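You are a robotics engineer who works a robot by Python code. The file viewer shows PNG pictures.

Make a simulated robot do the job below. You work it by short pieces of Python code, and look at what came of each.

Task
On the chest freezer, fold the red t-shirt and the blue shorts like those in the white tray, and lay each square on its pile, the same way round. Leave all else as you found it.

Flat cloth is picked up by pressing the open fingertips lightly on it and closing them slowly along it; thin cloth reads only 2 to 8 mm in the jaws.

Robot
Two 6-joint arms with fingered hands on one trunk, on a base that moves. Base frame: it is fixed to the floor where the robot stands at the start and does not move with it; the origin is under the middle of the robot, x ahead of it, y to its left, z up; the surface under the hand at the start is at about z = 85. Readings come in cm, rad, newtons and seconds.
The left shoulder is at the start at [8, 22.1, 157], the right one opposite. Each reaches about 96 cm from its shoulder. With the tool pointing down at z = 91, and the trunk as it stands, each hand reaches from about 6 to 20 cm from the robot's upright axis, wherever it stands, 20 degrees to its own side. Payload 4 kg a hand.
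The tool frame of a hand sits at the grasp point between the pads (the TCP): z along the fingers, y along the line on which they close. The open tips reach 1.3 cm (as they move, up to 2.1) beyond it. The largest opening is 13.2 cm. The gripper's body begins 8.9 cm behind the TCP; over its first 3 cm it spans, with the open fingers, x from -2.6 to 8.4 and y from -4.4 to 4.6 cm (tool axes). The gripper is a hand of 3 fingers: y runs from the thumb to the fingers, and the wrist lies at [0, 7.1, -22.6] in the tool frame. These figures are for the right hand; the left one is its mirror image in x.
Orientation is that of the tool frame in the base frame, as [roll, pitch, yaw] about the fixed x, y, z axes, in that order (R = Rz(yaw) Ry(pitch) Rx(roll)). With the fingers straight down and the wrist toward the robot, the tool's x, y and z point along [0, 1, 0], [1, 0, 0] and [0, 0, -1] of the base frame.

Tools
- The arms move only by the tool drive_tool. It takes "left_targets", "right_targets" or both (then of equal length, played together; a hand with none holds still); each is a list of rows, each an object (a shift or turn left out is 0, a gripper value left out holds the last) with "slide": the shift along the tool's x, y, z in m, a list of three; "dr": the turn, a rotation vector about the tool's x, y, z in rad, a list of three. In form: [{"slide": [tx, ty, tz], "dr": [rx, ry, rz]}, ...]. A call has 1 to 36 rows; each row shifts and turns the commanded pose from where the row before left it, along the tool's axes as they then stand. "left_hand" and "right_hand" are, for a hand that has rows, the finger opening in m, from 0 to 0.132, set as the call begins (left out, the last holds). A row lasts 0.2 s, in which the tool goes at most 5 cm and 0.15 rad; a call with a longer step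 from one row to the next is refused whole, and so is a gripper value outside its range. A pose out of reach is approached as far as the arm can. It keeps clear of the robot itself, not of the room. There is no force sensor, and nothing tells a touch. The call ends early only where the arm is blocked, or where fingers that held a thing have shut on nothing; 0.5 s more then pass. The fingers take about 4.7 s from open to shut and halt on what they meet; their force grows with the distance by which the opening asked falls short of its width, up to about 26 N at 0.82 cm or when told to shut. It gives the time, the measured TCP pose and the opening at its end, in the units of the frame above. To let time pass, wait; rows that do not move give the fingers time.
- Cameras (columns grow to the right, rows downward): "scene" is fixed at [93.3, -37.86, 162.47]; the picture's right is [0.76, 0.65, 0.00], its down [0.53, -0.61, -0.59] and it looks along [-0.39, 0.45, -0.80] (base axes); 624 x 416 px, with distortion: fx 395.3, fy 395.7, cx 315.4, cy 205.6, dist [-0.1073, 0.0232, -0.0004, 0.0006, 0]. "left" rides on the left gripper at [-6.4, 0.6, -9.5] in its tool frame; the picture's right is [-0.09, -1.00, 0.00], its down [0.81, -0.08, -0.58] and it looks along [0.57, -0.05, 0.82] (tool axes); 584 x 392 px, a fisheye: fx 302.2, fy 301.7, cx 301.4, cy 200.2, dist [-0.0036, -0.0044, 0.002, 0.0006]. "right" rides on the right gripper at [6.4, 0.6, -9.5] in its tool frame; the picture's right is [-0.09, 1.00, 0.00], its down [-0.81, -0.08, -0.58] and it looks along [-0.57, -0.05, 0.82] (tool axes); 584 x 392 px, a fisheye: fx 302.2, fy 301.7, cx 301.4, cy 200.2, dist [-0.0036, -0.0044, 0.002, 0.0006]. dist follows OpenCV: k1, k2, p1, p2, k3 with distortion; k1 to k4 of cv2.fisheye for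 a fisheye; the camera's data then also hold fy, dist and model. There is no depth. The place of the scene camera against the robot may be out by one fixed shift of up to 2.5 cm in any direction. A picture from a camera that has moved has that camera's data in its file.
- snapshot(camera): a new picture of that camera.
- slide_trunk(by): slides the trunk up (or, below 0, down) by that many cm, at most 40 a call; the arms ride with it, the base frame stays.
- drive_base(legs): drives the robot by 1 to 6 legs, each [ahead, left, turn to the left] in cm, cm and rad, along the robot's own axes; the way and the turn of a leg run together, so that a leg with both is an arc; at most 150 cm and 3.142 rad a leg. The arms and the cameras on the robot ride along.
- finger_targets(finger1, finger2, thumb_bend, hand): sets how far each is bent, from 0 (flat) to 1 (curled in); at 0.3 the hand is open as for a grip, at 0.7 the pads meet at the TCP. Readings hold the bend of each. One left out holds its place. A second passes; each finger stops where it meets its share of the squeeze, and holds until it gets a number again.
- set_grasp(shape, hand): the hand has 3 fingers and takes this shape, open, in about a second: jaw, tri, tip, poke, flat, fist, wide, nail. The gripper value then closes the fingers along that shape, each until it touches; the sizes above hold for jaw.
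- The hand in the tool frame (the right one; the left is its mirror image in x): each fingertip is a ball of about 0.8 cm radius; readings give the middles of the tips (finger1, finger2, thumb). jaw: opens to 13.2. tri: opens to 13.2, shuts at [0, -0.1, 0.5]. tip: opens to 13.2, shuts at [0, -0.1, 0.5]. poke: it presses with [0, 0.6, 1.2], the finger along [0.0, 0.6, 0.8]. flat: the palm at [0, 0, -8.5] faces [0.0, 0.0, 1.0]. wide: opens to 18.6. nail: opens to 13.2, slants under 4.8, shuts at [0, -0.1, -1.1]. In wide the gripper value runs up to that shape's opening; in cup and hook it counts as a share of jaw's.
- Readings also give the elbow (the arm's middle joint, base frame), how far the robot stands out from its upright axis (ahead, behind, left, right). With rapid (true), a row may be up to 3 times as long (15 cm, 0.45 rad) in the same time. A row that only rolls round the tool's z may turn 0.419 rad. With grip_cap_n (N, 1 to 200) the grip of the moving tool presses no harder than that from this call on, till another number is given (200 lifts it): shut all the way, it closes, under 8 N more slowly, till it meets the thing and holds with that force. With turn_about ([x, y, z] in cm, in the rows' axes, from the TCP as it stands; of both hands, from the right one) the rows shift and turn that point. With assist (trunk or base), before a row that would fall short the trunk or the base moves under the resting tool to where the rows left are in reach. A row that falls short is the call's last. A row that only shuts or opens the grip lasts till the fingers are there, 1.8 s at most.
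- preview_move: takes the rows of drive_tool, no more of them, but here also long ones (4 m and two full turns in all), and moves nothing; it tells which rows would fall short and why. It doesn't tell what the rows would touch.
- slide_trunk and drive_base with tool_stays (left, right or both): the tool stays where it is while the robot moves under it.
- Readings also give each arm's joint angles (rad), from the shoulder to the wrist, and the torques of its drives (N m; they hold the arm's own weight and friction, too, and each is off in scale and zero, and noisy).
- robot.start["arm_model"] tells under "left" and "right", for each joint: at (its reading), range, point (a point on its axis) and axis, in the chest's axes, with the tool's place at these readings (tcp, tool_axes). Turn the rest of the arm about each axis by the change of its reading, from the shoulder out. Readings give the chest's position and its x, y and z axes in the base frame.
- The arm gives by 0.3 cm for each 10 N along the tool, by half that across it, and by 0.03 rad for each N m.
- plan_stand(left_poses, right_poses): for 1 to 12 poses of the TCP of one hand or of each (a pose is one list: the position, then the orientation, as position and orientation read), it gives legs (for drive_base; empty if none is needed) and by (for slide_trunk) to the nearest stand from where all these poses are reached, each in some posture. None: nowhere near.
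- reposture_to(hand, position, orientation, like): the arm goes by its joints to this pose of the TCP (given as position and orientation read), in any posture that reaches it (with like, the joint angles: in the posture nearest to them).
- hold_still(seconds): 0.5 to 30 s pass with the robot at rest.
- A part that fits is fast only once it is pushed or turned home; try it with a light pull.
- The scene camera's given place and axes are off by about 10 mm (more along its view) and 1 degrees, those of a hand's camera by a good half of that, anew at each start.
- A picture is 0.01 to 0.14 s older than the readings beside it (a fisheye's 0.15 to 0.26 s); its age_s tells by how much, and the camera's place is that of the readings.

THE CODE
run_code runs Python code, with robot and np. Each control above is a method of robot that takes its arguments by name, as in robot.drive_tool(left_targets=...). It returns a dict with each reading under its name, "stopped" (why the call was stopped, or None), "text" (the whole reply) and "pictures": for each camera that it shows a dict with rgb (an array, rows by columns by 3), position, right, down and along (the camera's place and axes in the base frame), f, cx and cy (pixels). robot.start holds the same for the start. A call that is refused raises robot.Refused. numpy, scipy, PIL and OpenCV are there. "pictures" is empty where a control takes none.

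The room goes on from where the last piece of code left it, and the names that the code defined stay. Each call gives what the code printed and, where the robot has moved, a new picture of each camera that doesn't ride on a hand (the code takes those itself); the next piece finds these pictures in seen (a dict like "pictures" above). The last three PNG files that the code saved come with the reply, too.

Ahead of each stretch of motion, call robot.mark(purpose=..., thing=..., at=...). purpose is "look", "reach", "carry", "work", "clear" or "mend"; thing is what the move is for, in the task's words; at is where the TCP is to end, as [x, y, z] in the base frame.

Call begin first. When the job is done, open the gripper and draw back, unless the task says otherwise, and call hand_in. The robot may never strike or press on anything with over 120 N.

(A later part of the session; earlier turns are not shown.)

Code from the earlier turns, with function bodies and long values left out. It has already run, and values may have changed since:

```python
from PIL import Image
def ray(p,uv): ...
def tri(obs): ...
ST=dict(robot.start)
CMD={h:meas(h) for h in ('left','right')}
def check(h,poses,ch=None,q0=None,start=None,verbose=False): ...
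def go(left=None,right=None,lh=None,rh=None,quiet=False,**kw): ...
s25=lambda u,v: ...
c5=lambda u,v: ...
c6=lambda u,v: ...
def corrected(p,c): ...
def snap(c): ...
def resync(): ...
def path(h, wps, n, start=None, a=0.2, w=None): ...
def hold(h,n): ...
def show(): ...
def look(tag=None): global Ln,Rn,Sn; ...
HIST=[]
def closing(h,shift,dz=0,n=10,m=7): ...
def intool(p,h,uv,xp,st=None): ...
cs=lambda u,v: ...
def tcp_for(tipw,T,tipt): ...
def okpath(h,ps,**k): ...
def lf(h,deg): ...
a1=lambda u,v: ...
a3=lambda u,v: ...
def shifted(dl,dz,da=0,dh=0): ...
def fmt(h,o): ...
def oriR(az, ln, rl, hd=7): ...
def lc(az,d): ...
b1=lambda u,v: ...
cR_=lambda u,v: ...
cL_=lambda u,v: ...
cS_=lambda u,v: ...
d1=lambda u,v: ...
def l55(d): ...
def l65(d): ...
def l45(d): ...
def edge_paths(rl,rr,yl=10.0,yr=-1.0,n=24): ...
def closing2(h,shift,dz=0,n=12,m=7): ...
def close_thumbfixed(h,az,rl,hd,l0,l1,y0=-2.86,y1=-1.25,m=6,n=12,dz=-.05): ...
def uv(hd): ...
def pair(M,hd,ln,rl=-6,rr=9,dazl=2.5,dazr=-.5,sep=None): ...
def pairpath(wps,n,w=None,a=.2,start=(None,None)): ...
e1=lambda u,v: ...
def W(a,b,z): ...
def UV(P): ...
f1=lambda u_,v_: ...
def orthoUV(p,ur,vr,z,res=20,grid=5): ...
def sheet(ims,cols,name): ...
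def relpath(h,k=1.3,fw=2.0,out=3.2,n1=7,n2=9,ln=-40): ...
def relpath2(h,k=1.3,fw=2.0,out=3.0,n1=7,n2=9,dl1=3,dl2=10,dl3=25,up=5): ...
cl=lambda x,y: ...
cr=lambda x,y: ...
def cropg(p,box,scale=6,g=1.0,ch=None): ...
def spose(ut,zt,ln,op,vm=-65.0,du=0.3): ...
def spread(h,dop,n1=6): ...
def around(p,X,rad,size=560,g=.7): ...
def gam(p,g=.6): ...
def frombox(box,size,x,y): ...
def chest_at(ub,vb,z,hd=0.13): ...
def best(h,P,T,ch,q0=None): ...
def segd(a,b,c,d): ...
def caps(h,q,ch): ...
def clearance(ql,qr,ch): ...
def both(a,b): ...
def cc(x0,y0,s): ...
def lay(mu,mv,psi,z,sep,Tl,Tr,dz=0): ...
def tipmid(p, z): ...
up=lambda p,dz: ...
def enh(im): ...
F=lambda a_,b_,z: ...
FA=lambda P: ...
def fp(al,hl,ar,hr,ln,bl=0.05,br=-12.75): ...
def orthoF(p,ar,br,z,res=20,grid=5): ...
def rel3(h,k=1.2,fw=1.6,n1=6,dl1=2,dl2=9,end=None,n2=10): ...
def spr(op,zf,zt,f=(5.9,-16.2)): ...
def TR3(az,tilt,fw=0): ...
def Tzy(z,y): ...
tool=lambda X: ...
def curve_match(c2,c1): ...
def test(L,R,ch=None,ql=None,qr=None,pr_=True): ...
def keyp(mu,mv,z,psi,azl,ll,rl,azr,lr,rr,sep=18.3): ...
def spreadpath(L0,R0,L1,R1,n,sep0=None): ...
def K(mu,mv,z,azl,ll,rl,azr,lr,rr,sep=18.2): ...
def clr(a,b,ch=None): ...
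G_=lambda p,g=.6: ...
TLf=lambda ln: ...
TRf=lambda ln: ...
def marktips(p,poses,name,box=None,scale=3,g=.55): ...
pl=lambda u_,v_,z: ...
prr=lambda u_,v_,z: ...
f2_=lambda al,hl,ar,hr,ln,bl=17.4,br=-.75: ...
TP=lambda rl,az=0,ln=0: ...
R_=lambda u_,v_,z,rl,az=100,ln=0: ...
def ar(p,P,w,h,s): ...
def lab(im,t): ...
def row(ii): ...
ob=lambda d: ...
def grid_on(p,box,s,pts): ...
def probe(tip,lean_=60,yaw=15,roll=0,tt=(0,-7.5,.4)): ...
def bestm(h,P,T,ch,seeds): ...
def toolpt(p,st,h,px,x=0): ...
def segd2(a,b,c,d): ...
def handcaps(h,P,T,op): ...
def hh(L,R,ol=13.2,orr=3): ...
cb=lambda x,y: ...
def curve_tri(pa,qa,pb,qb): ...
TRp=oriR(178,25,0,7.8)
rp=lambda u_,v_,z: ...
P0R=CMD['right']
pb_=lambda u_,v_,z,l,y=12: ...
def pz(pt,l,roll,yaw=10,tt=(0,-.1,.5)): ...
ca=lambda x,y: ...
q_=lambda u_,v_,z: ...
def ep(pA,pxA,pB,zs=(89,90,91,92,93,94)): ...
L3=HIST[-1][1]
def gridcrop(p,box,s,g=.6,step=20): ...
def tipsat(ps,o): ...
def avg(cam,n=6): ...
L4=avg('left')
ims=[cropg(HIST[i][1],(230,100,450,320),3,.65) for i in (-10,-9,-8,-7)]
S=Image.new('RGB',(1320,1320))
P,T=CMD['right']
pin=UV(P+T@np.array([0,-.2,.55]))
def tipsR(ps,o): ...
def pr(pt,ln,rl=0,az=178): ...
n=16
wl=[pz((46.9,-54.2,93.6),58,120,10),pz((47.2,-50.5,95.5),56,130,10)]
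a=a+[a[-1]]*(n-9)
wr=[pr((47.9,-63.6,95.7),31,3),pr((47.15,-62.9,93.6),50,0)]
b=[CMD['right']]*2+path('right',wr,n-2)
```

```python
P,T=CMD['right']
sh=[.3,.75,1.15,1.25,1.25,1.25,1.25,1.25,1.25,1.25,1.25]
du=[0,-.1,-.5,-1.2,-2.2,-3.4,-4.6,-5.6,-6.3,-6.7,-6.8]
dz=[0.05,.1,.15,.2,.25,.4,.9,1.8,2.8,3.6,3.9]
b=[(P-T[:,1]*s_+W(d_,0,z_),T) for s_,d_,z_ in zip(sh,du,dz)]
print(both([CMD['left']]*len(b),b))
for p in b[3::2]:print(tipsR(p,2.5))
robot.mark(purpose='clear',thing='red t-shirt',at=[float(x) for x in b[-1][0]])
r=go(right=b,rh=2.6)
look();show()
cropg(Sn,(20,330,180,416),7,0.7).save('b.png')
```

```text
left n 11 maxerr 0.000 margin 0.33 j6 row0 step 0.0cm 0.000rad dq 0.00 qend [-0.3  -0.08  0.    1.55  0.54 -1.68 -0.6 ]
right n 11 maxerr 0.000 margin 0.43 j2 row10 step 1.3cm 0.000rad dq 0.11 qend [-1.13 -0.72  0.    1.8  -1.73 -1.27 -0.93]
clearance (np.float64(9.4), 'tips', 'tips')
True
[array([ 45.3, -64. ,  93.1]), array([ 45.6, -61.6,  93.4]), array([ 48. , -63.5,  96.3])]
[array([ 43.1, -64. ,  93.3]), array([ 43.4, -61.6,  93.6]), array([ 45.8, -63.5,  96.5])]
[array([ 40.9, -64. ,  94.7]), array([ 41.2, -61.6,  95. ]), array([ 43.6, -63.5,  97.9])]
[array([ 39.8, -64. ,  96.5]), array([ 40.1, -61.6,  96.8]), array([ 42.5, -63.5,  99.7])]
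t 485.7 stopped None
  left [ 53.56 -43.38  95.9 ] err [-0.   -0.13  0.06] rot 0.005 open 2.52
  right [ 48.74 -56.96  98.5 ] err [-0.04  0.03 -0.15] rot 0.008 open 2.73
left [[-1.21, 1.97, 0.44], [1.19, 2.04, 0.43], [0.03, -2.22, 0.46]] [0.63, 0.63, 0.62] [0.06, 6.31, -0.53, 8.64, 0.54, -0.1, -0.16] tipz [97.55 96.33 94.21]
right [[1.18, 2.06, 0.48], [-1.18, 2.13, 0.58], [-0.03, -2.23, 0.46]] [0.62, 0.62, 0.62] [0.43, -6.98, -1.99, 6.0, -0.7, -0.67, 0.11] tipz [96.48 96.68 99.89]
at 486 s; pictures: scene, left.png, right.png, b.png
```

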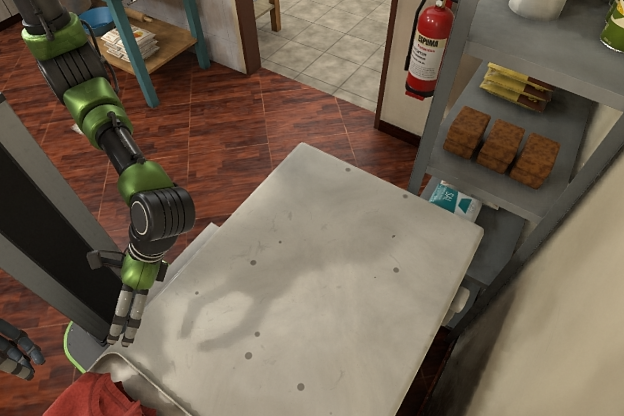

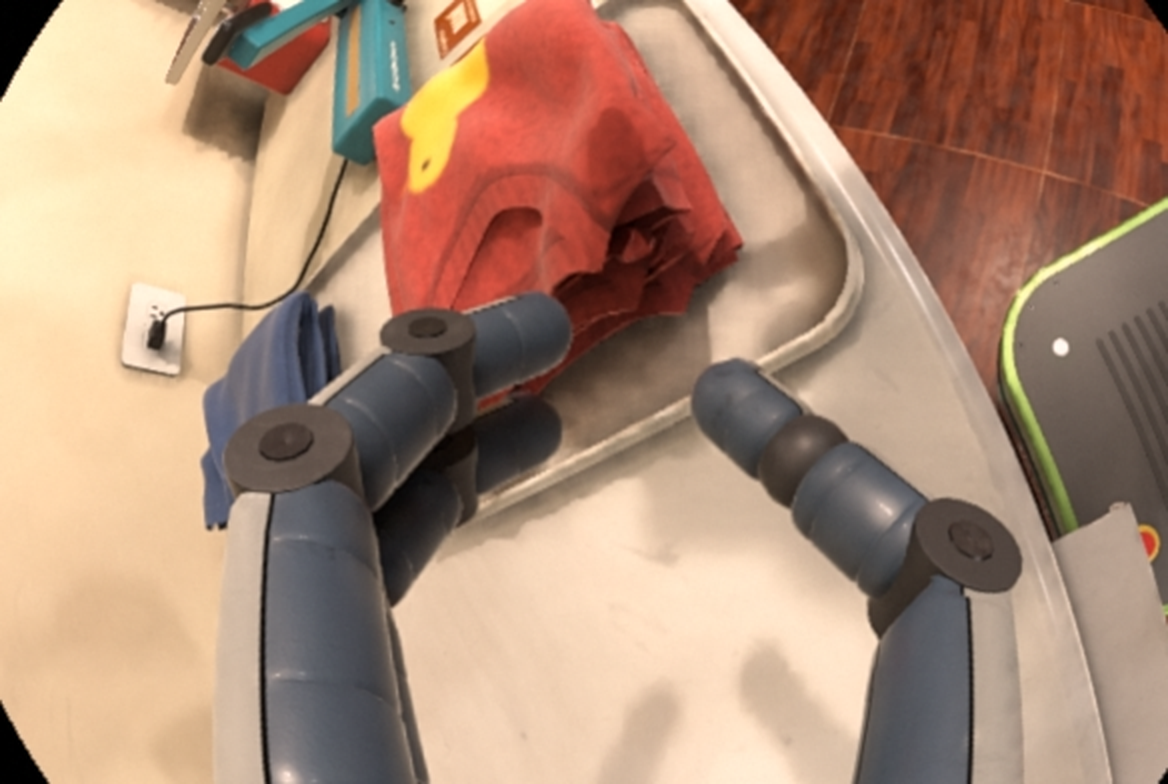

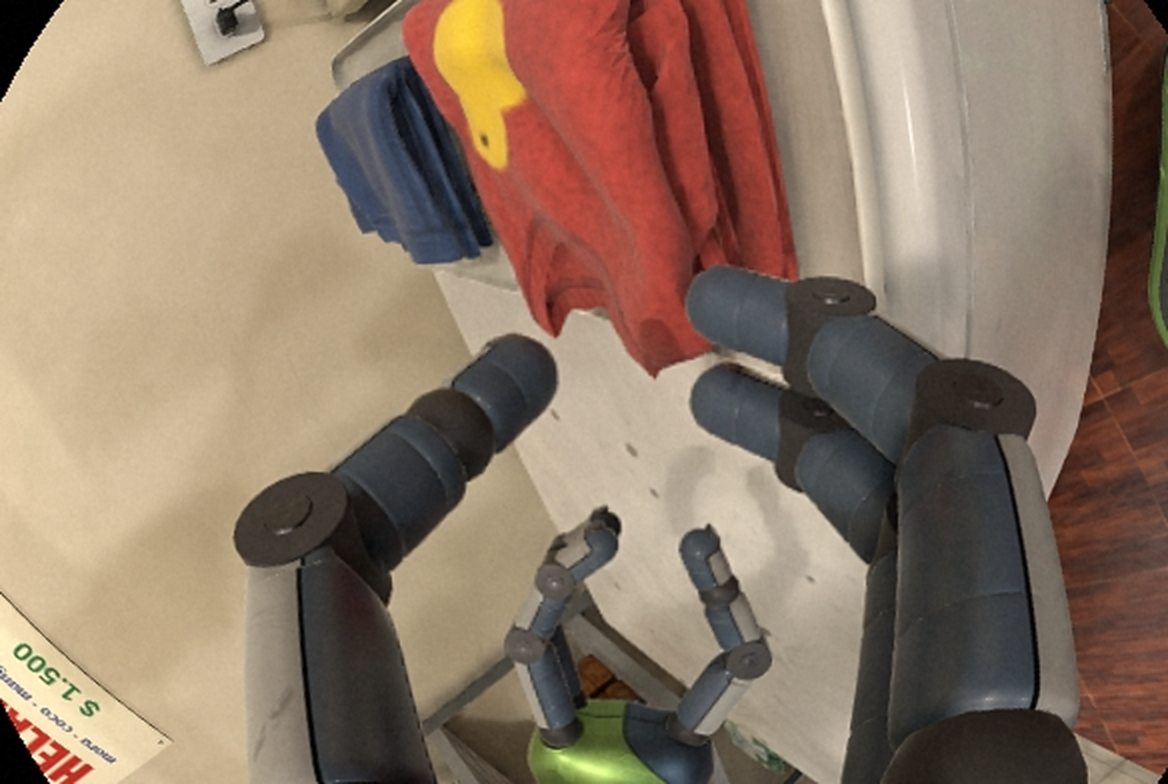

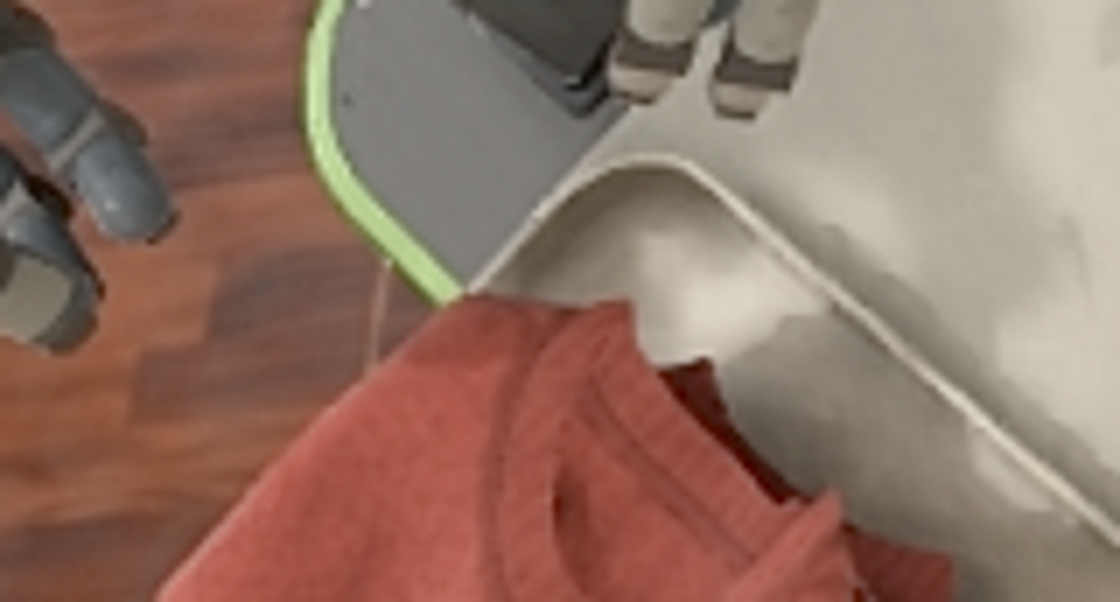

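```python
LA=avg('left');RA=avg('right');SA=avg('scene')
gridcrop(LA,(170,0,390,210),5,.7).save('a.png');gridcrop(RA,(190,0,410,210),5,.7).save('b.png');gridcrop(SA,(30,355,170,416),8,.7,10).save('c.png')
```

```text
at 486 s; pictures: a.png, b.png, c.png
```

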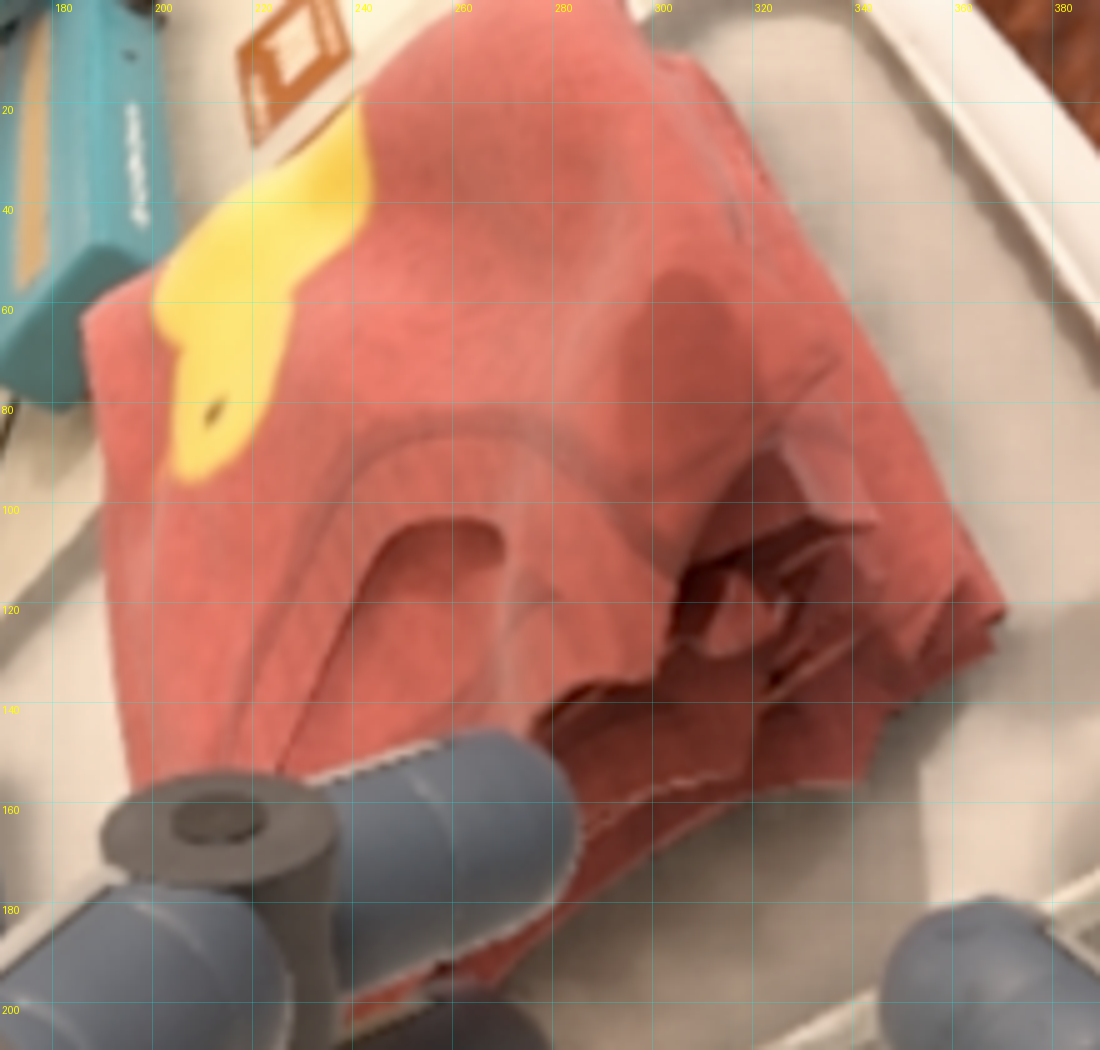

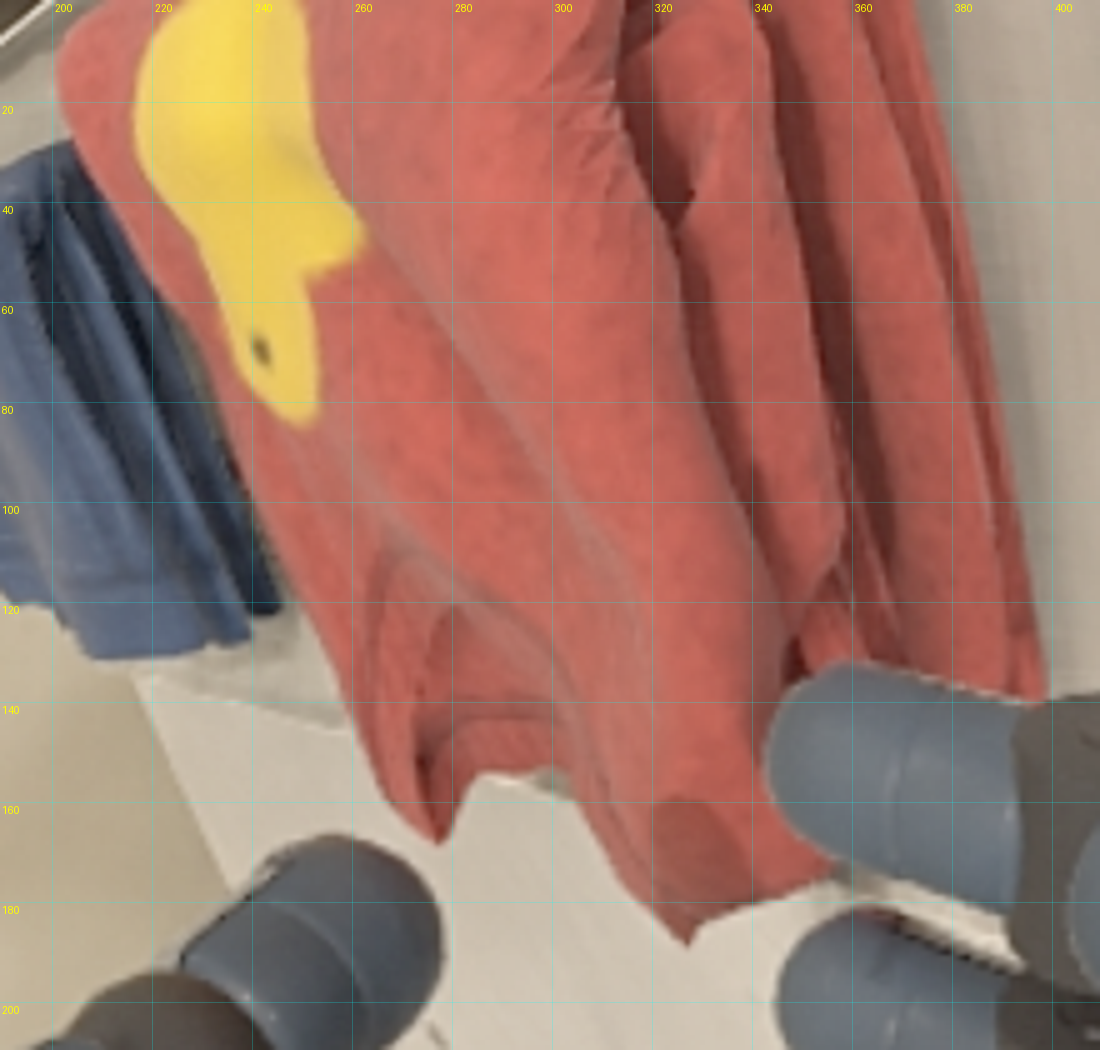

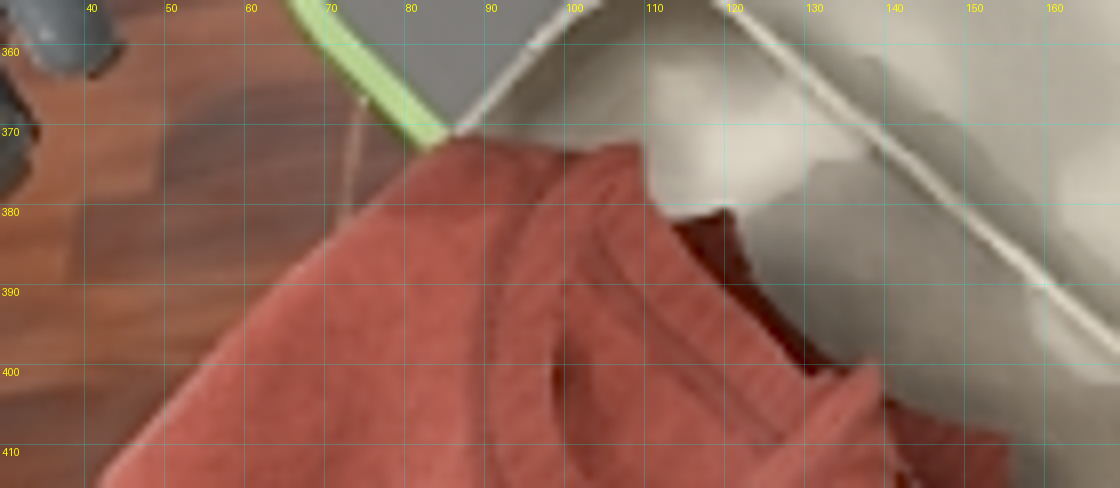

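```python
for nm,ob in [('collar tip',[(LA,(301,135)),(RA,(327,188))]),('collar tip+S',[(LA,(301,135)),(RA,(327,188)),(SA,(109,372.5))]),('shoulder',[(LA,(336,72)),(RA,(356,174))]),('shoulder+S',[(LA,(336,72)),(RA,(356,174)),(SA,(85,372))]),('eye',[(LA,(212,82)),(RA,(241.5,69.5))]),('far neck',[(RA,(277,168)),(SA,(138.5,400))]),('collar front',[(LA,(270,104)),(RA,(281,121))]),('bottom corner',[(LA,(370,122)),(RA,(398,139))]),('farcorner',[(LA,(186,64)),(RA,(201,17))]),('duck tail',[(LA,(243,40)),(RA,(262,47))])]:
    X,e=tri(ob);print(nm,UV(X).round(1),e)
```

```text
collar tip [ 48.6 -56.2  92. ] [1.2, 0.8]
collar tip+S [ 48.6 -56.3  92. ] [1.5, 0.8, 0.5]
shoulder [ 44.9 -58.6  92.1] [0.0, 0.0]
shoulder+S [ 44.9 -58.7  92. ] [0.7, 1.6, 0.8]
eye [ 54.8 -66.6  92.3] [0.8, 0.9]
far neck [ 56.  -56.3  91.9] [0.9, 0.6]
collar front [ 51.2 -61.5  91.5] [13.5, 12.6]
bottom corner [ 45.6 -58.2  85.9] [0.1, 0.1]
farcorner [ 57.9 -72.3  92.7] [0.7, 0.8]
duck tail [ 50.5 -68.   92.4] [1.0, 1.2]
(pa, qa, pb, qb)
at 486 s; pictures: none, as the robot has not moved
```

```python
def onplane(p,px,ax,val):
    o=UV(p['position']);d=UV(ray(p,px)[0]);t=(val-o[ax])/d[ax];return (o+d*t).round(1)
print(UV(LA['position']),UV(RA['position']))
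for px in [(187,62),(200,53),(215,38),(225,32),(240,18),(250,8),(262,2),(293,1)]:
    print(px,[onplane(LA,px,1,vv) for vv in (-68,-70,-72)])
print('near edge L vs R');curve_tri(LA,[(296,5),(305,22),(315,38),(323,52),(330,63)],RA,[(313,0),(312,20),(324,45),(328,75),(338,103),(348,125),(355,170)])
print('scene sil vs L');curve_tri(SA,[(43,414),(52,404),(62,392),(72,382)],LA,[(293,0),(296,5),(305,22),(315,38),(323,52),(330,63),(336,72)])
for px in [(43,414),(52,404),(62,392),(72,382)]: print([onplane(SA,px,0,uu) for uu in (45,46,47)])
print('flap fold');
for px in [(343,5),(345,30),(350,55),(354,85),(358,105)]: print([onplane(RA,px,0,uu) for uu in (45.5,46.3,47)])
```

```text
[ 41.96 -46.1  105.41] [ 31.95 -69.36 104.03]
(187, 62) [array([ 55. , -68. ,  94.8]), array([ 56.2, -70. ,  93.8]), array([ 57.4, -72. ,  92.9])]
(200, 53) [array([ 53.6, -68. ,  94.5]), array([ 54.7, -70. ,  93.5]), array([ 55.7, -72. ,  92.5])]
(215, 38) [array([ 51.7, -68. ,  94.4]), array([ 52.6, -70. ,  93.4]), array([ 53.4, -72. ,  92.4])]
(225, 32) [array([ 50.7, -68. ,  94.2]), array([ 51.5, -70. ,  93.2]), array([ 52.3, -72. ,  92.1])]
(240, 18) [array([ 49. , -68. ,  94.2]), array([ 49.6, -70. ,  93.1]), array([ 50.3, -72. ,  92.1])]
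(250, 8) [array([ 47.8, -68. ,  94.2]), array([ 48.3, -70. ,  93.2]), array([ 48.9, -72. ,  92.2])]
(262, 2) [array([ 46.8, -68. ,  93.9]), array([ 47.2, -70. ,  92.9]), array([ 47.7, -72. ,  91.8])]
(293, 1) [array([ 45. , -68. ,  92.1]), array([ 45.3, -70. ,  90.9]), array([ 45.6, -72. ,  89.7])]
near edge L vs R
    [ 45.1 -67.6  91.9] 0.1
    [ 45.1 -64.6  92.1] 0.0
    [ 45.1 -62.8  91.8] 0.1
    [ 45.1 -61.2  91.7] 0.0
    [ 45.  -59.7  92. ] 0.0
scene sil vs L
    [ 44.9 -67.5  92.6] 0.4
    [ 44.9 -65.5  92.8] 0.1
    [ 44.9 -63.2  92.9] 0.0
    [ 44.9 -61.2  92.7] 0.0
[array([ 45. , -67.4,  92.9]), array([ 46. , -67. ,  94.5]), array([ 47. , -66.5,  96.1])]
[array([ 45. , -65.5,  92.9]), array([ 46. , -65.1,  94.6]), array([ 47. , -64.7,  96.2])]
[array([ 45. , -63.2,  93.2]), array([ 46. , -62.8,  94.8]), array([ 47. , -62.5,  96.4])]
[array([ 45. , -61.1,  93. ]), array([ 46. , -60.8,  94.6]), array([ 47. , -60.6,  96.2])]
flap fold
[array([ 45.5, -69.5,  88.9]), array([ 46.3, -69.5,  88. ]), array([ 47. , -69.5,  87.3])]
[array([ 45.5, -67.8,  89.4]), array([ 46.3, -67.7,  88.5]), array([ 47. , -67.6,  87.8])]
[array([ 45.5, -66.1,  89.5]), array([ 46.3, -65.9,  88.7]), array([ 47. , -65.8,  87.9])]
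[array([ 45.5, -64.1,  89.8]), array([ 46.3, -63.8,  89. ]), array([ 47. , -63.6,  88.3])]
[array([ 45.5, -62.7,  89.9]), array([ 46.3, -62.3,  89. ]), array([ 47. , -62. ,  88.3])]
at 486 s; pictures: none, as the robot has not moved
```

```python
def prt(pt,ln,rl=0,az=178):
    T=oriR(az,ln,rl,7.8);return tcp_for(W(*pt),T,(0,2.1,.5)),T   # pt = middle between the two finger tips
w=[prt((44.6,-62.0,97.0),28),prt((47.2,-61.2,95.2),16),prt((47.2,-61.2,91.4),14)]
b=path('right',w,14)
w2=[prt((47.2,-61.2,94.9),14)]
b2=path('right',w2,5,start=b[-1])
b=b+[b[-1]]*2+b2
print(both([CMD['left']]*len(b),b))
for p in b[3::2]:print(tipsR(p,2.9))
```

```text
left n 21 maxerr 0.000 margin 0.33 j6 row0 step 0.0cm 0.000rad dq 0.00 qend [-0.3  -0.08  0.    1.55  0.54 -1.68 -0.61]
right n 21 maxerr 0.000 margin 0.32 j4 row6 step 1.4cm 0.070rad dq 0.24 qend [-0.35 -0.42  0.    1.92 -0.6  -0.71 -2.32]
clearance (np.float64(7.0), 'tips', 'body')
True
[array([ 42. , -63.7,  96.8]), array([ 42.3, -61.3,  97. ]), array([ 45.5, -63.2,  99.7])]
[array([ 43.8, -63.4,  96.9]), array([ 44.1, -61. ,  97.1]), array([ 47.6, -62.9,  99.3])]
[array([ 45.8, -62.9,  96.6]), array([ 46.1, -60.5,  96.7]), array([ 49.9, -62.4,  98.4])]
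[array([ 47.1, -62.4,  95. ]), array([ 47.5, -60. ,  95.1]), array([ 51.5, -62. ,  96.3])]
[array([ 47.1, -62.4,  92.5]), array([ 47.5, -60. ,  92.6]), array([ 51.5, -62. ,  93.7])]
[array([ 47.1, -62.4,  91.3]), array([ 47.5, -60. ,  91.4]), array([ 51.5, -62. ,  92.5])]
[array([ 47.1, -62.4,  91.3]), array([ 47.5, -60. ,  91.4]), array([ 51.5, -62. ,  92.5])]
[array([ 47.1, -62.4,  92.6]), array([ 47.5, -60. ,  92.7]), array([ 51.5, -62. ,  93.8])]
[array([ 47.1, -62.4,  94.4]), array([ 47.5, -60. ,  94.5]), array([ 51.5, -62. ,  95.5])]
at 486 s; pictures: none, as the robot has not moved
```

```python
w=[prt((44.6,-61.8,97.0),28),prt((47.2,-61.0,95.2),16),prt((47.2,-61.0,91.4),14)]
b=path('right',w,12)
w2=[prt((47.2,-61.2,94.2),14),prt((47.3,-64.5,95.3),14),prt((47.4,-67.8,94.2),14),prt((47.4,-68.0,91.5),14)]
b2=path('right',w2,12,start=b[-1])
w3=[prt((47.4,-68.0,95),14),prt((46.0,-66.5,101),20)]
b3=path('right',w3,8,start=b2[-1])
b=b+[b[-1]]+b2+[b2[-1]]+b3
ok=both([CMD['left']]*len(b),b);print(ok,len(b))
if ok:
    robot.mark(purpose='work',thing='red t-shirt (pat the fold flat)',at=[float(x) for x in w2[-1][0]])
    r=go(right=b)
    look();show()
    cropg(Sn,(20,330,180,416),7,0.7).save('b.png')
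```

```text
left n 34 maxerr 0.000 margin 0.33 j6 row0 step 0.0cm 0.000rad dq 0.00 qend [-0.3  -0.08  0.    1.55  0.54 -1.68 -0.61]
right n 34 maxerr 0.000 margin 0.17 j4 row33 step 1.6cm 0.082rad dq 0.27 qend [-0.12 -0.56  0.    2.15 -0.38 -0.59 -2.63]
clearance (np.float64(6.8), 'tips', 'body')
True 34
t 492.8 stopped None
  left [ 53.55 -43.34  95.9 ] err [-0.01 -0.09  0.06] rot 0.004 open 2.52
  right [ 56.38 -59.75 102.1 ] err [-0.03  0.01 -0.08] rot 0.004 open 2.73
left [[-1.21, 1.97, 0.44], [1.19, 2.04, 0.43], [0.03, -2.22, 0.46]] [0.63, 0.63, 0.62] [0.23, 6.38, -0.27, 8.84, 0.49, -0.18, -0.14] tipz [97.55 96.33 94.21]
right [[1.18, 2.06, 0.48], [-1.18, 2.13, 0.58], [-0.03, -2.23, 0.46]] [0.62, 0.62, 0.62] [-0.24, -3.62, -0.93, 9.07, -0.19, 0.8, 0.11] tipz [100.88 100.91 102.43]
at 493 s; pictures: scene, left.png, right.png, b.png
```

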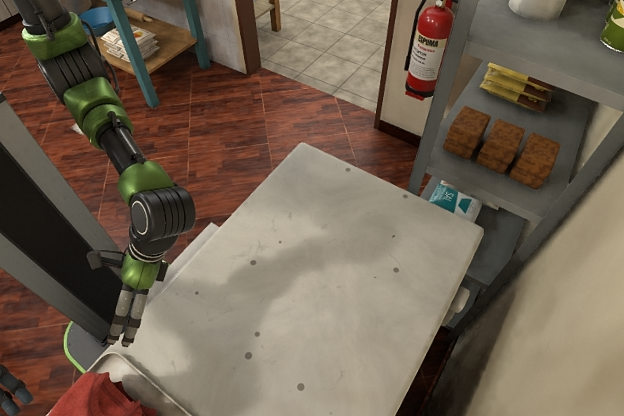

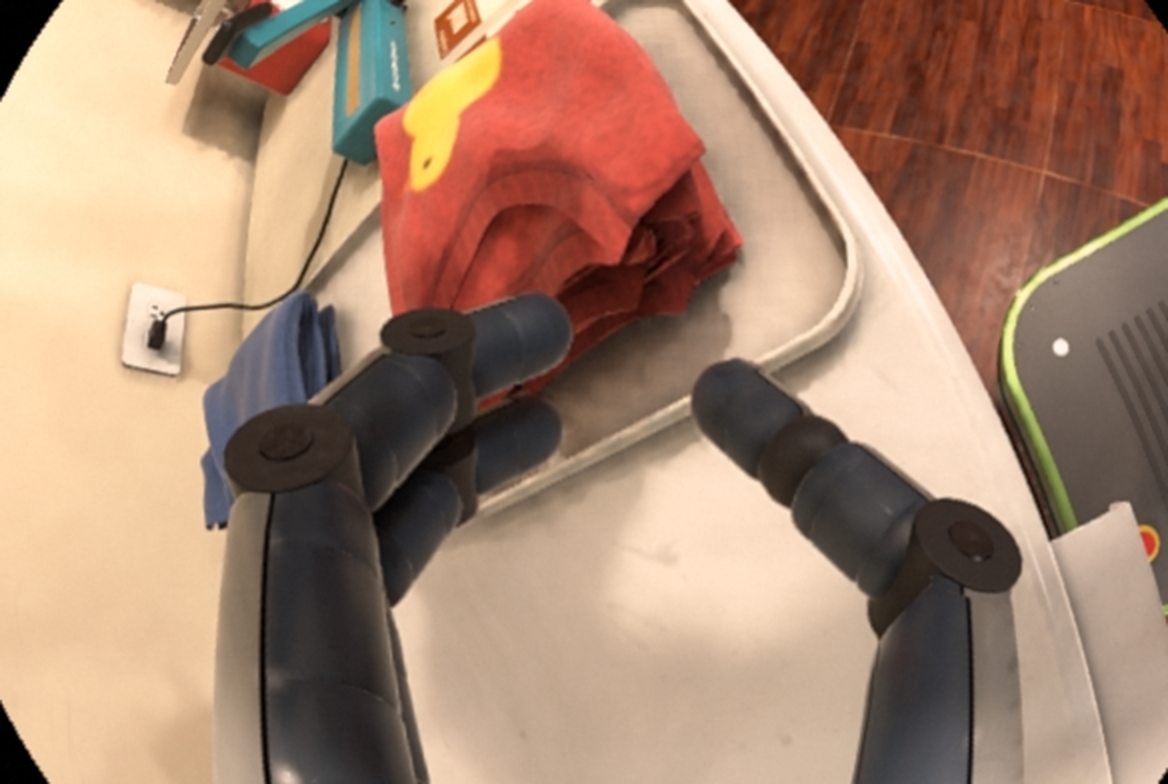

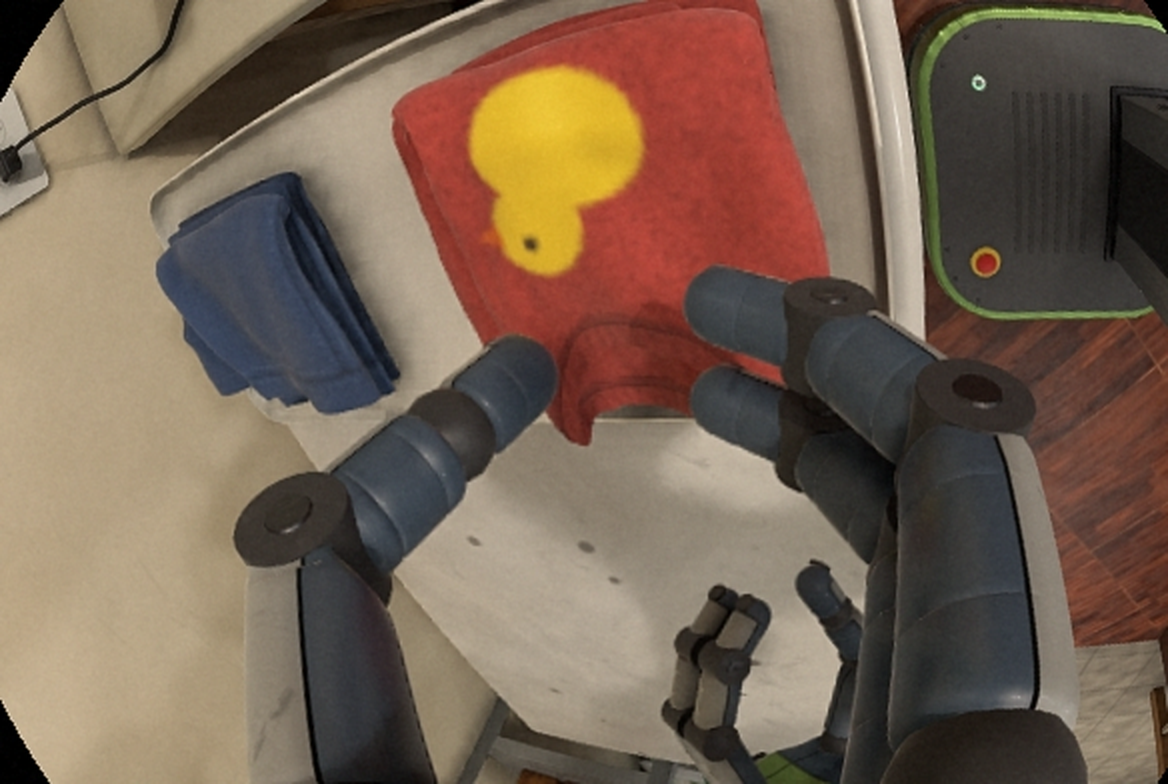

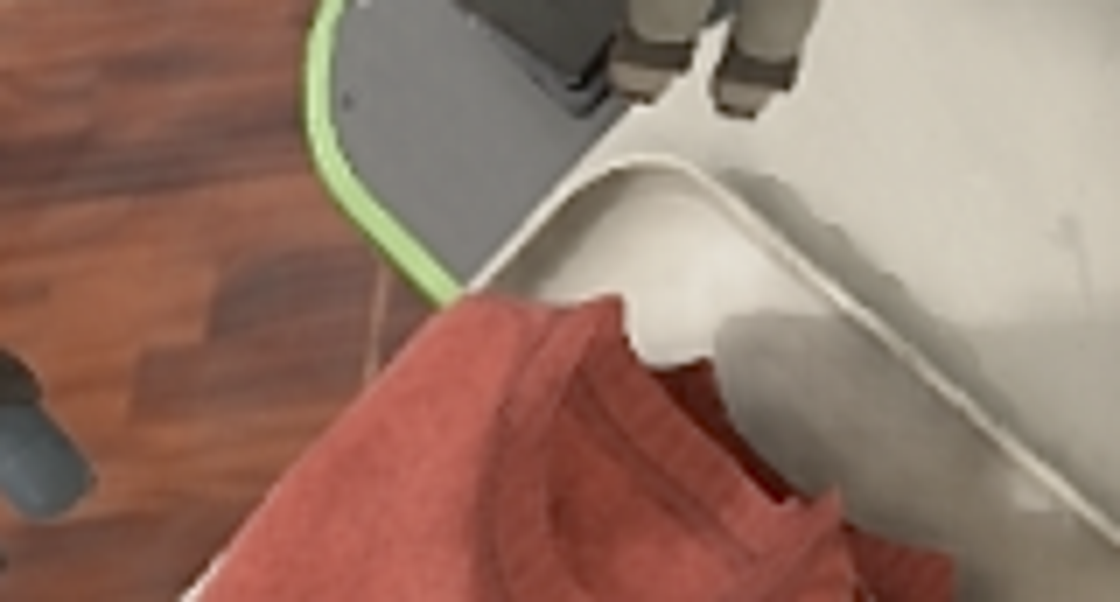

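```python
LB=avg('left');RB=avg('right');SB=avg('scene')
gridcrop(LB,(170,0,390,210),5,.7).save('a.png');gridcrop(RB,(180,0,440,230),4,.7).save('b.png')
orthoUV(RB,(40,66),(-78,-52),91.8,res=36,grid=2).save('c.png')
```

```text
at 493 s; pictures: a.png, b.png, c.png
```

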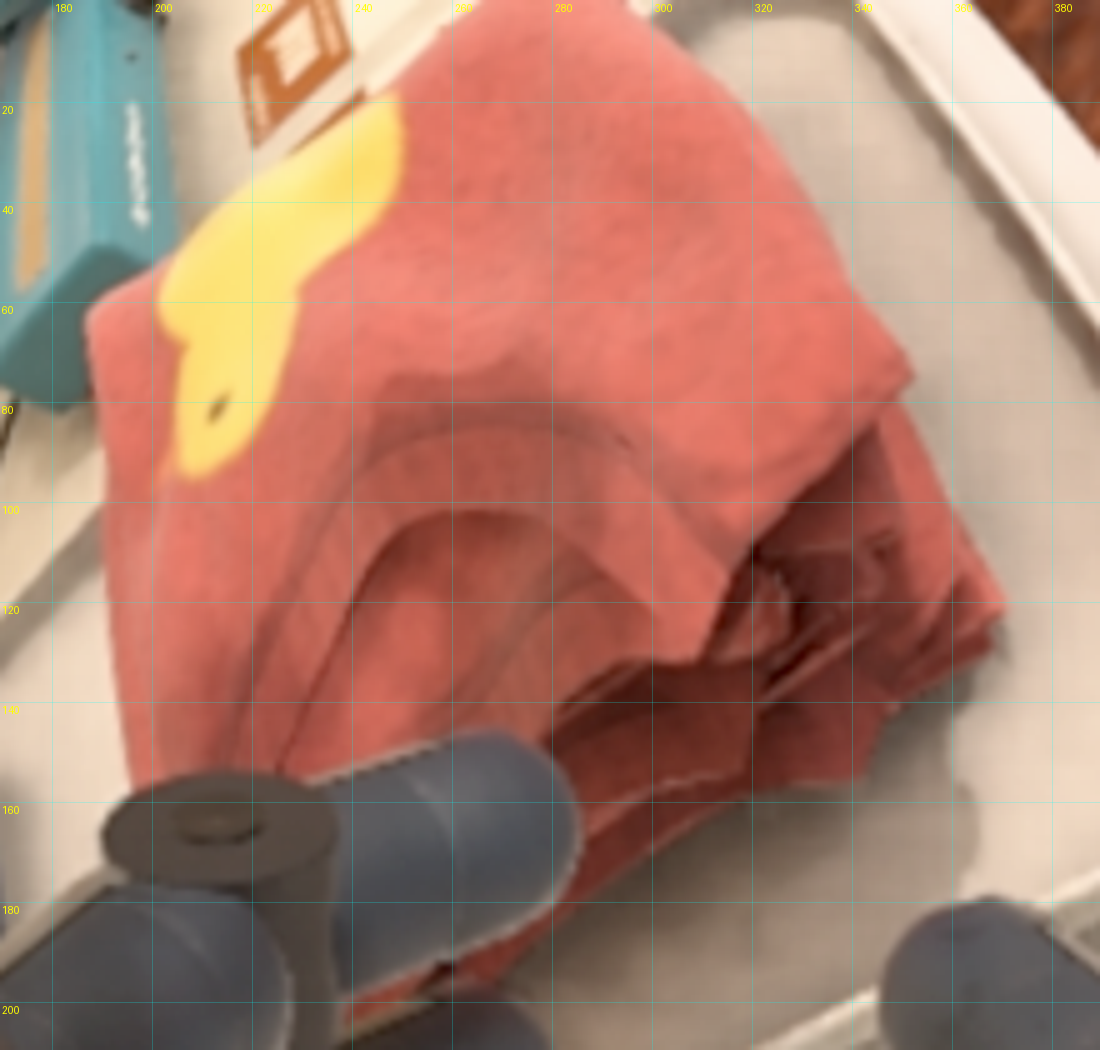

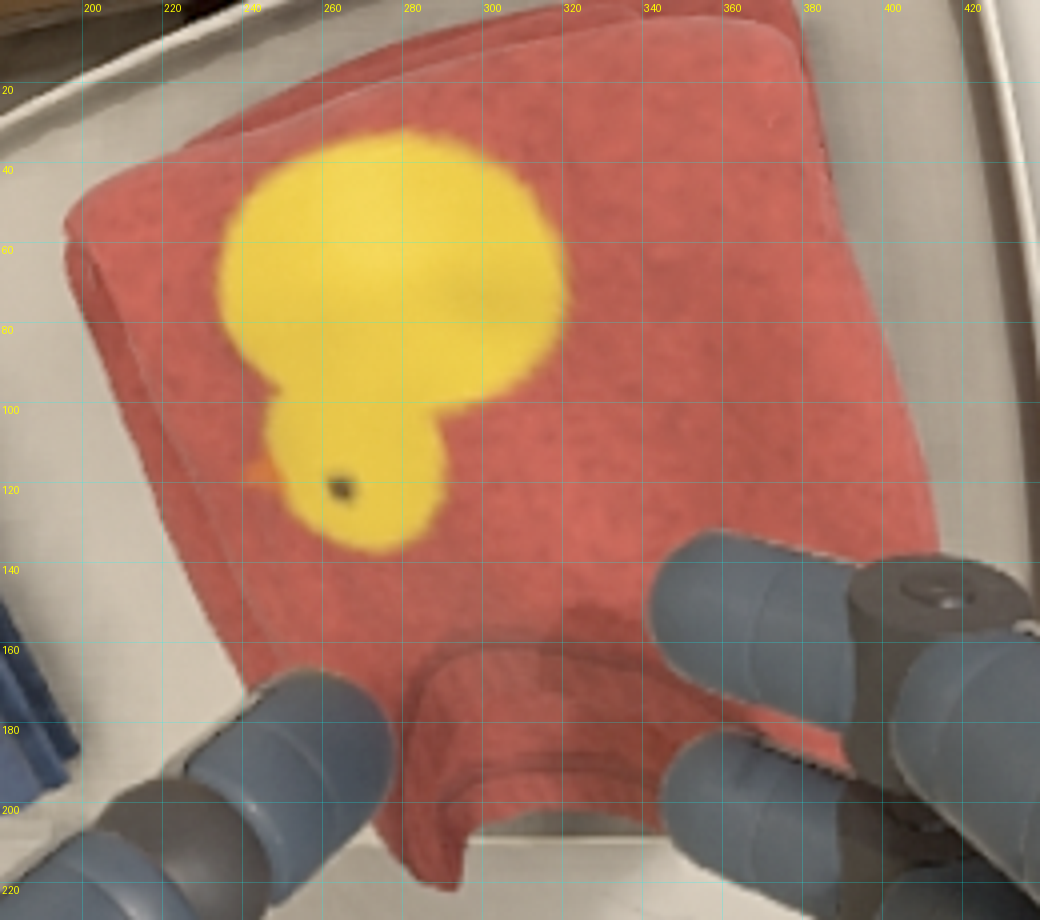

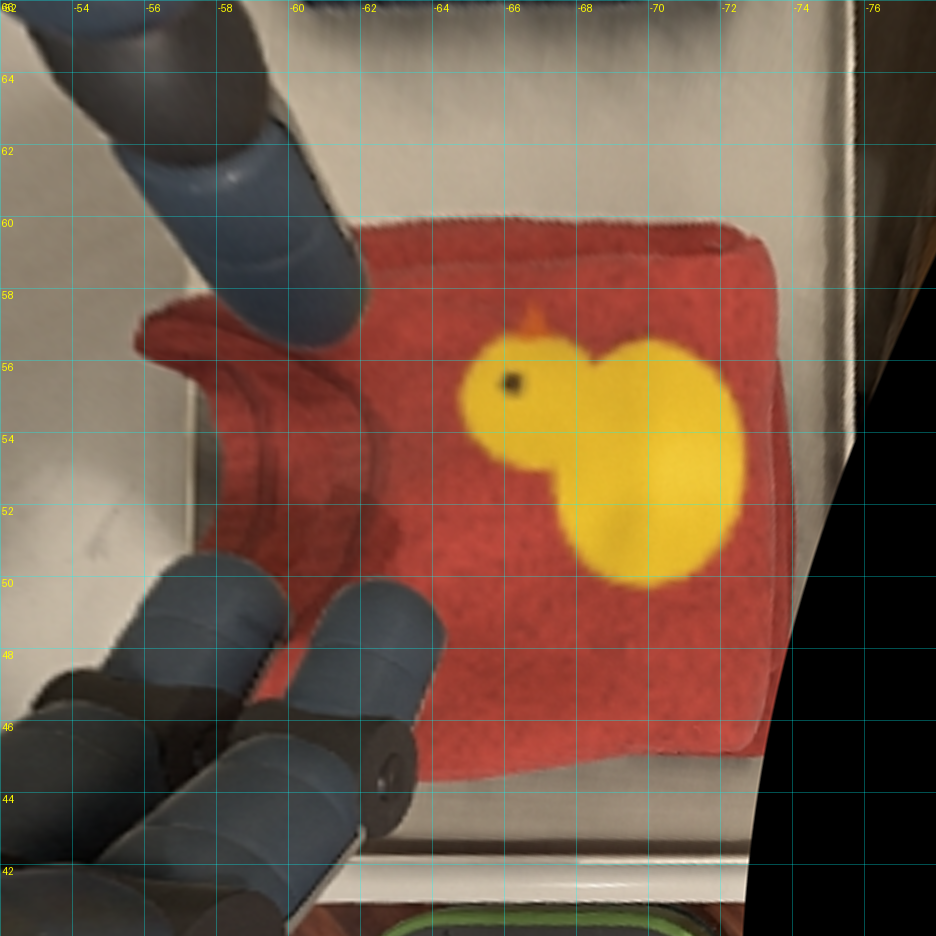

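```python
for tgt,ln in [((42,-66,110),45),((42,-66,110),55),((40,-66,109),55),((44,-66,112),50),((42,-66,112),60)]:
    b=path('right',[prt(tgt,ln)],16);print(tgt,ln,end=' ');check('right',b)
for tgt,le,ro in [((46,-38,106),50,130),((46,-40,106),45,130),((46,-36,104),45,120),((48,-38,108),35,130)]:
    a=path('left',[pz(tgt,le,ro,10)],16);print(tgt,le,ro,end=' ');check('left',a)
```

```text
(42, -66, 110) 45 right n 16 maxerr 0.000 margin -0.00 j4 row15 step 0.8cm 0.034rad dq 0.14 qend [-0.39 -0.89  0.    2.32 -1.63 -0.49 -1.34]
(42, -66, 110) 55 right n 16 maxerr 0.000 margin 0.09 j4 row9 step 0.9cm 0.048rad dq 0.22 qend [-0.54 -0.9   0.    2.21 -2.02 -0.72 -0.92]
(40, -66, 109) 55 right n 16 maxerr 0.000 margin 0.10 j4 row8 step 0.9cm 0.048rad dq 0.23 qend [-0.84 -0.93  0.    2.18 -1.88 -1.01 -0.99]
(44, -66, 112) 50 right n 16 maxerr 0.000 margin -0.00 j4 row15 step 0.9cm 0.041rad dq 0.16 qend [-0.34 -0.86  0.    2.32 -1.78 -0.46 -1.2 ]
(42, -66, 112) 60 right n 16 maxerr 0.000 margin 0.08 j4 row8 step 1.0cm 0.055rad dq 0.25 qend [-0.62 -0.92  0.    2.21 -2.07 -0.84 -0.88]
(46, -38, 106) 50 130 left n 16 maxerr 0.214 margin 0.00 j6 row10 step 1.3cm 0.008rad dq 0.04 qend [ 0.02 -0.16  0.    1.98  0.42 -2.01 -0.72]
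(46, -40, 106) 45 130 left n 16 maxerr 0.237 margin 0.00 j6 row9 step 1.2cm 0.015rad dq 0.04 qend [-0.1  -0.14  0.    2.    0.38 -2.01 -0.6 ]
(46, -36, 104) 45 120 left n 16 maxerr 0.110 margin 0.00 j6 row11 step 1.3cm 0.020rad dq 0.04 qend [ 0.   -0.18  0.    1.99  0.24 -2.01 -0.91]
(48, -38, 108) 35 130 left n 16 maxerr 0.495 margin 0.00 j6 row7 step 1.4cm 0.029rad dq 0.05 qend [-0.13 -0.04  0.    2.06  0.24 -2.01 -0.55]
at 493 s; pictures: none, as the robot has not moved
```

```python
for tgt,le,ro,yw in [((48,-40,106),55,130,35),((48,-40,106),55,120,45),((48,-38,106),55,115,50),((46,-38,106),60,115,50)]:
    a=path('left',[pz(tgt,le,ro,yw)],16);b=path('right',[prt((43,-66.5,104.5),38),prt((40,-66,109),55)],16);print(tgt,le,ro,yw);print(both(a,b),min(hh(p,q,13.2,13.2) for p,q in zip(a[8:],b[8:])))
```

```text
(48, -40, 106) 55 130 35
left n 16 maxerr 0.000 margin 0.16 j6 row15 step 1.2cm 0.034rad dq 0.05 qend [-0.03 -0.31  0.    2.06  0.58 -1.85 -0.3 ]
right n 16 maxerr 0.000 margin 0.12 j4 row8 step 1.0cm 0.048rad dq 0.26 qend [-0.84 -0.93  0.    2.18 -1.88 -1.01 -0.99]
clearance (np.float64(14.5), 'tips', 'tips')
True (19.3, 'thumb', 'f2')
(48, -40, 106) 55 120 45
left n 16 maxerr 0.000 margin 0.18 j4 row15 step 1.2cm 0.042rad dq 0.05 qend [-0.13 -0.39  0.    2.14  0.46 -1.68 -0.22]
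right n 16 maxerr 0.000 margin 0.12 j4 row8 step 1.0cm 0.048rad dq 0.26 qend [-0.84 -0.93  0.    2.18 -1.88 -1.01 -0.99]
clearance (np.float64(14.5), 'tips', 'tips')
True (19.2, 'cam', 'body')
(48, -38, 106) 55 115 50
left n 16 maxerr 0.000 margin 0.14 j4 row15 step 1.3cm 0.046rad dq 0.06 qend [-0.1  -0.43  0.    2.17  0.4  -1.64 -0.24]
right n 16 maxerr 0.000 margin 0.12 j4 row8 step 1.0cm 0.048rad dq 0.26 qend [-0.84 -0.93  0.    2.18 -1.88 -1.01 -0.99]
clearance (np.float64(14.5), 'tips', 'tips')
True (19.9, 'cam', 'body')
(46, -38, 106) 60 115 50
left n 16 maxerr 0.000 margin 0.13 j4 row15 step 1.3cm 0.047rad dq 0.06 qend [-0.07 -0.53  0.    2.19  0.45 -1.51 -0.33]
right n 16 maxerr 0.000 margin 0.12 j4 row8 step 1.0cm 0.048rad dq 0.26 qend [-0.84 -0.93  0.    2.18 -1.88 -1.01 -0.99]
clearance (np.float64(14.5), 'tips', 'tips')
True (20.1, 'cam', 'body')
at 493 s; pictures: none, as the robot has not moved
```

```python
a=path('left',[pz((47,-41,106),55,120,45)],16);b=path('right',[prt((43,-66.5,104.5),38),prt((40,-66,109),55)],16)
ok=both(a,b);print(ok)
if ok:
    robot.mark(purpose='clear',thing='red t-shirt',at=[float(x) for x in b[-1][0]])
    r=go(left=a,right=b,lh=11,rh=11,grip_cap_n=200)
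    look();show()
```

```text
left n 16 maxerr 0.000 margin 0.16 j4 row15 step 1.1cm 0.042rad dq 0.06 qend [-0.18 -0.41  0.    2.16  0.46 -1.65 -0.18]
right n 16 maxerr 0.000 margin 0.12 j4 row8 step 1.0cm 0.048rad dq 0.26 qend [-0.84 -0.93  0.    2.18 -1.88 -1.01 -0.99]
clearance (np.float64(14.5), 'tips', 'tips')
True
t 496.8 stopped None
  left [ 51.78 -34.17 106.44] err [-0.09 -0.19  0.08] rot 0.007 open 11.0
  right [ 49.28 -60.2  110.89] err [-0.13  0.01 -0.09] rot 0.007 open 11.1
left [[-1.26, 6.22, 0.51], [1.16, 6.35, 0.46], [0.03, -6.41, 0.44]] [0.37, 0.37, 0.37] [0.7, 0.56, -0.55, 8.74, 0.43, 0.22, -0.17] tipz [111.07 110.21 101.63]
right [[1.21, 6.21, 0.54], [-1.2, 6.31, 0.53], [-0.02, -6.32, 0.46]] [0.37, 0.37, 0.36] [0.42, -8.72, -1.22, 7.34, -0.69, -0.58, 0.06] tipz [105.39 105.66 115.74]
at 497 s; pictures: scene, left.png, right.png
```

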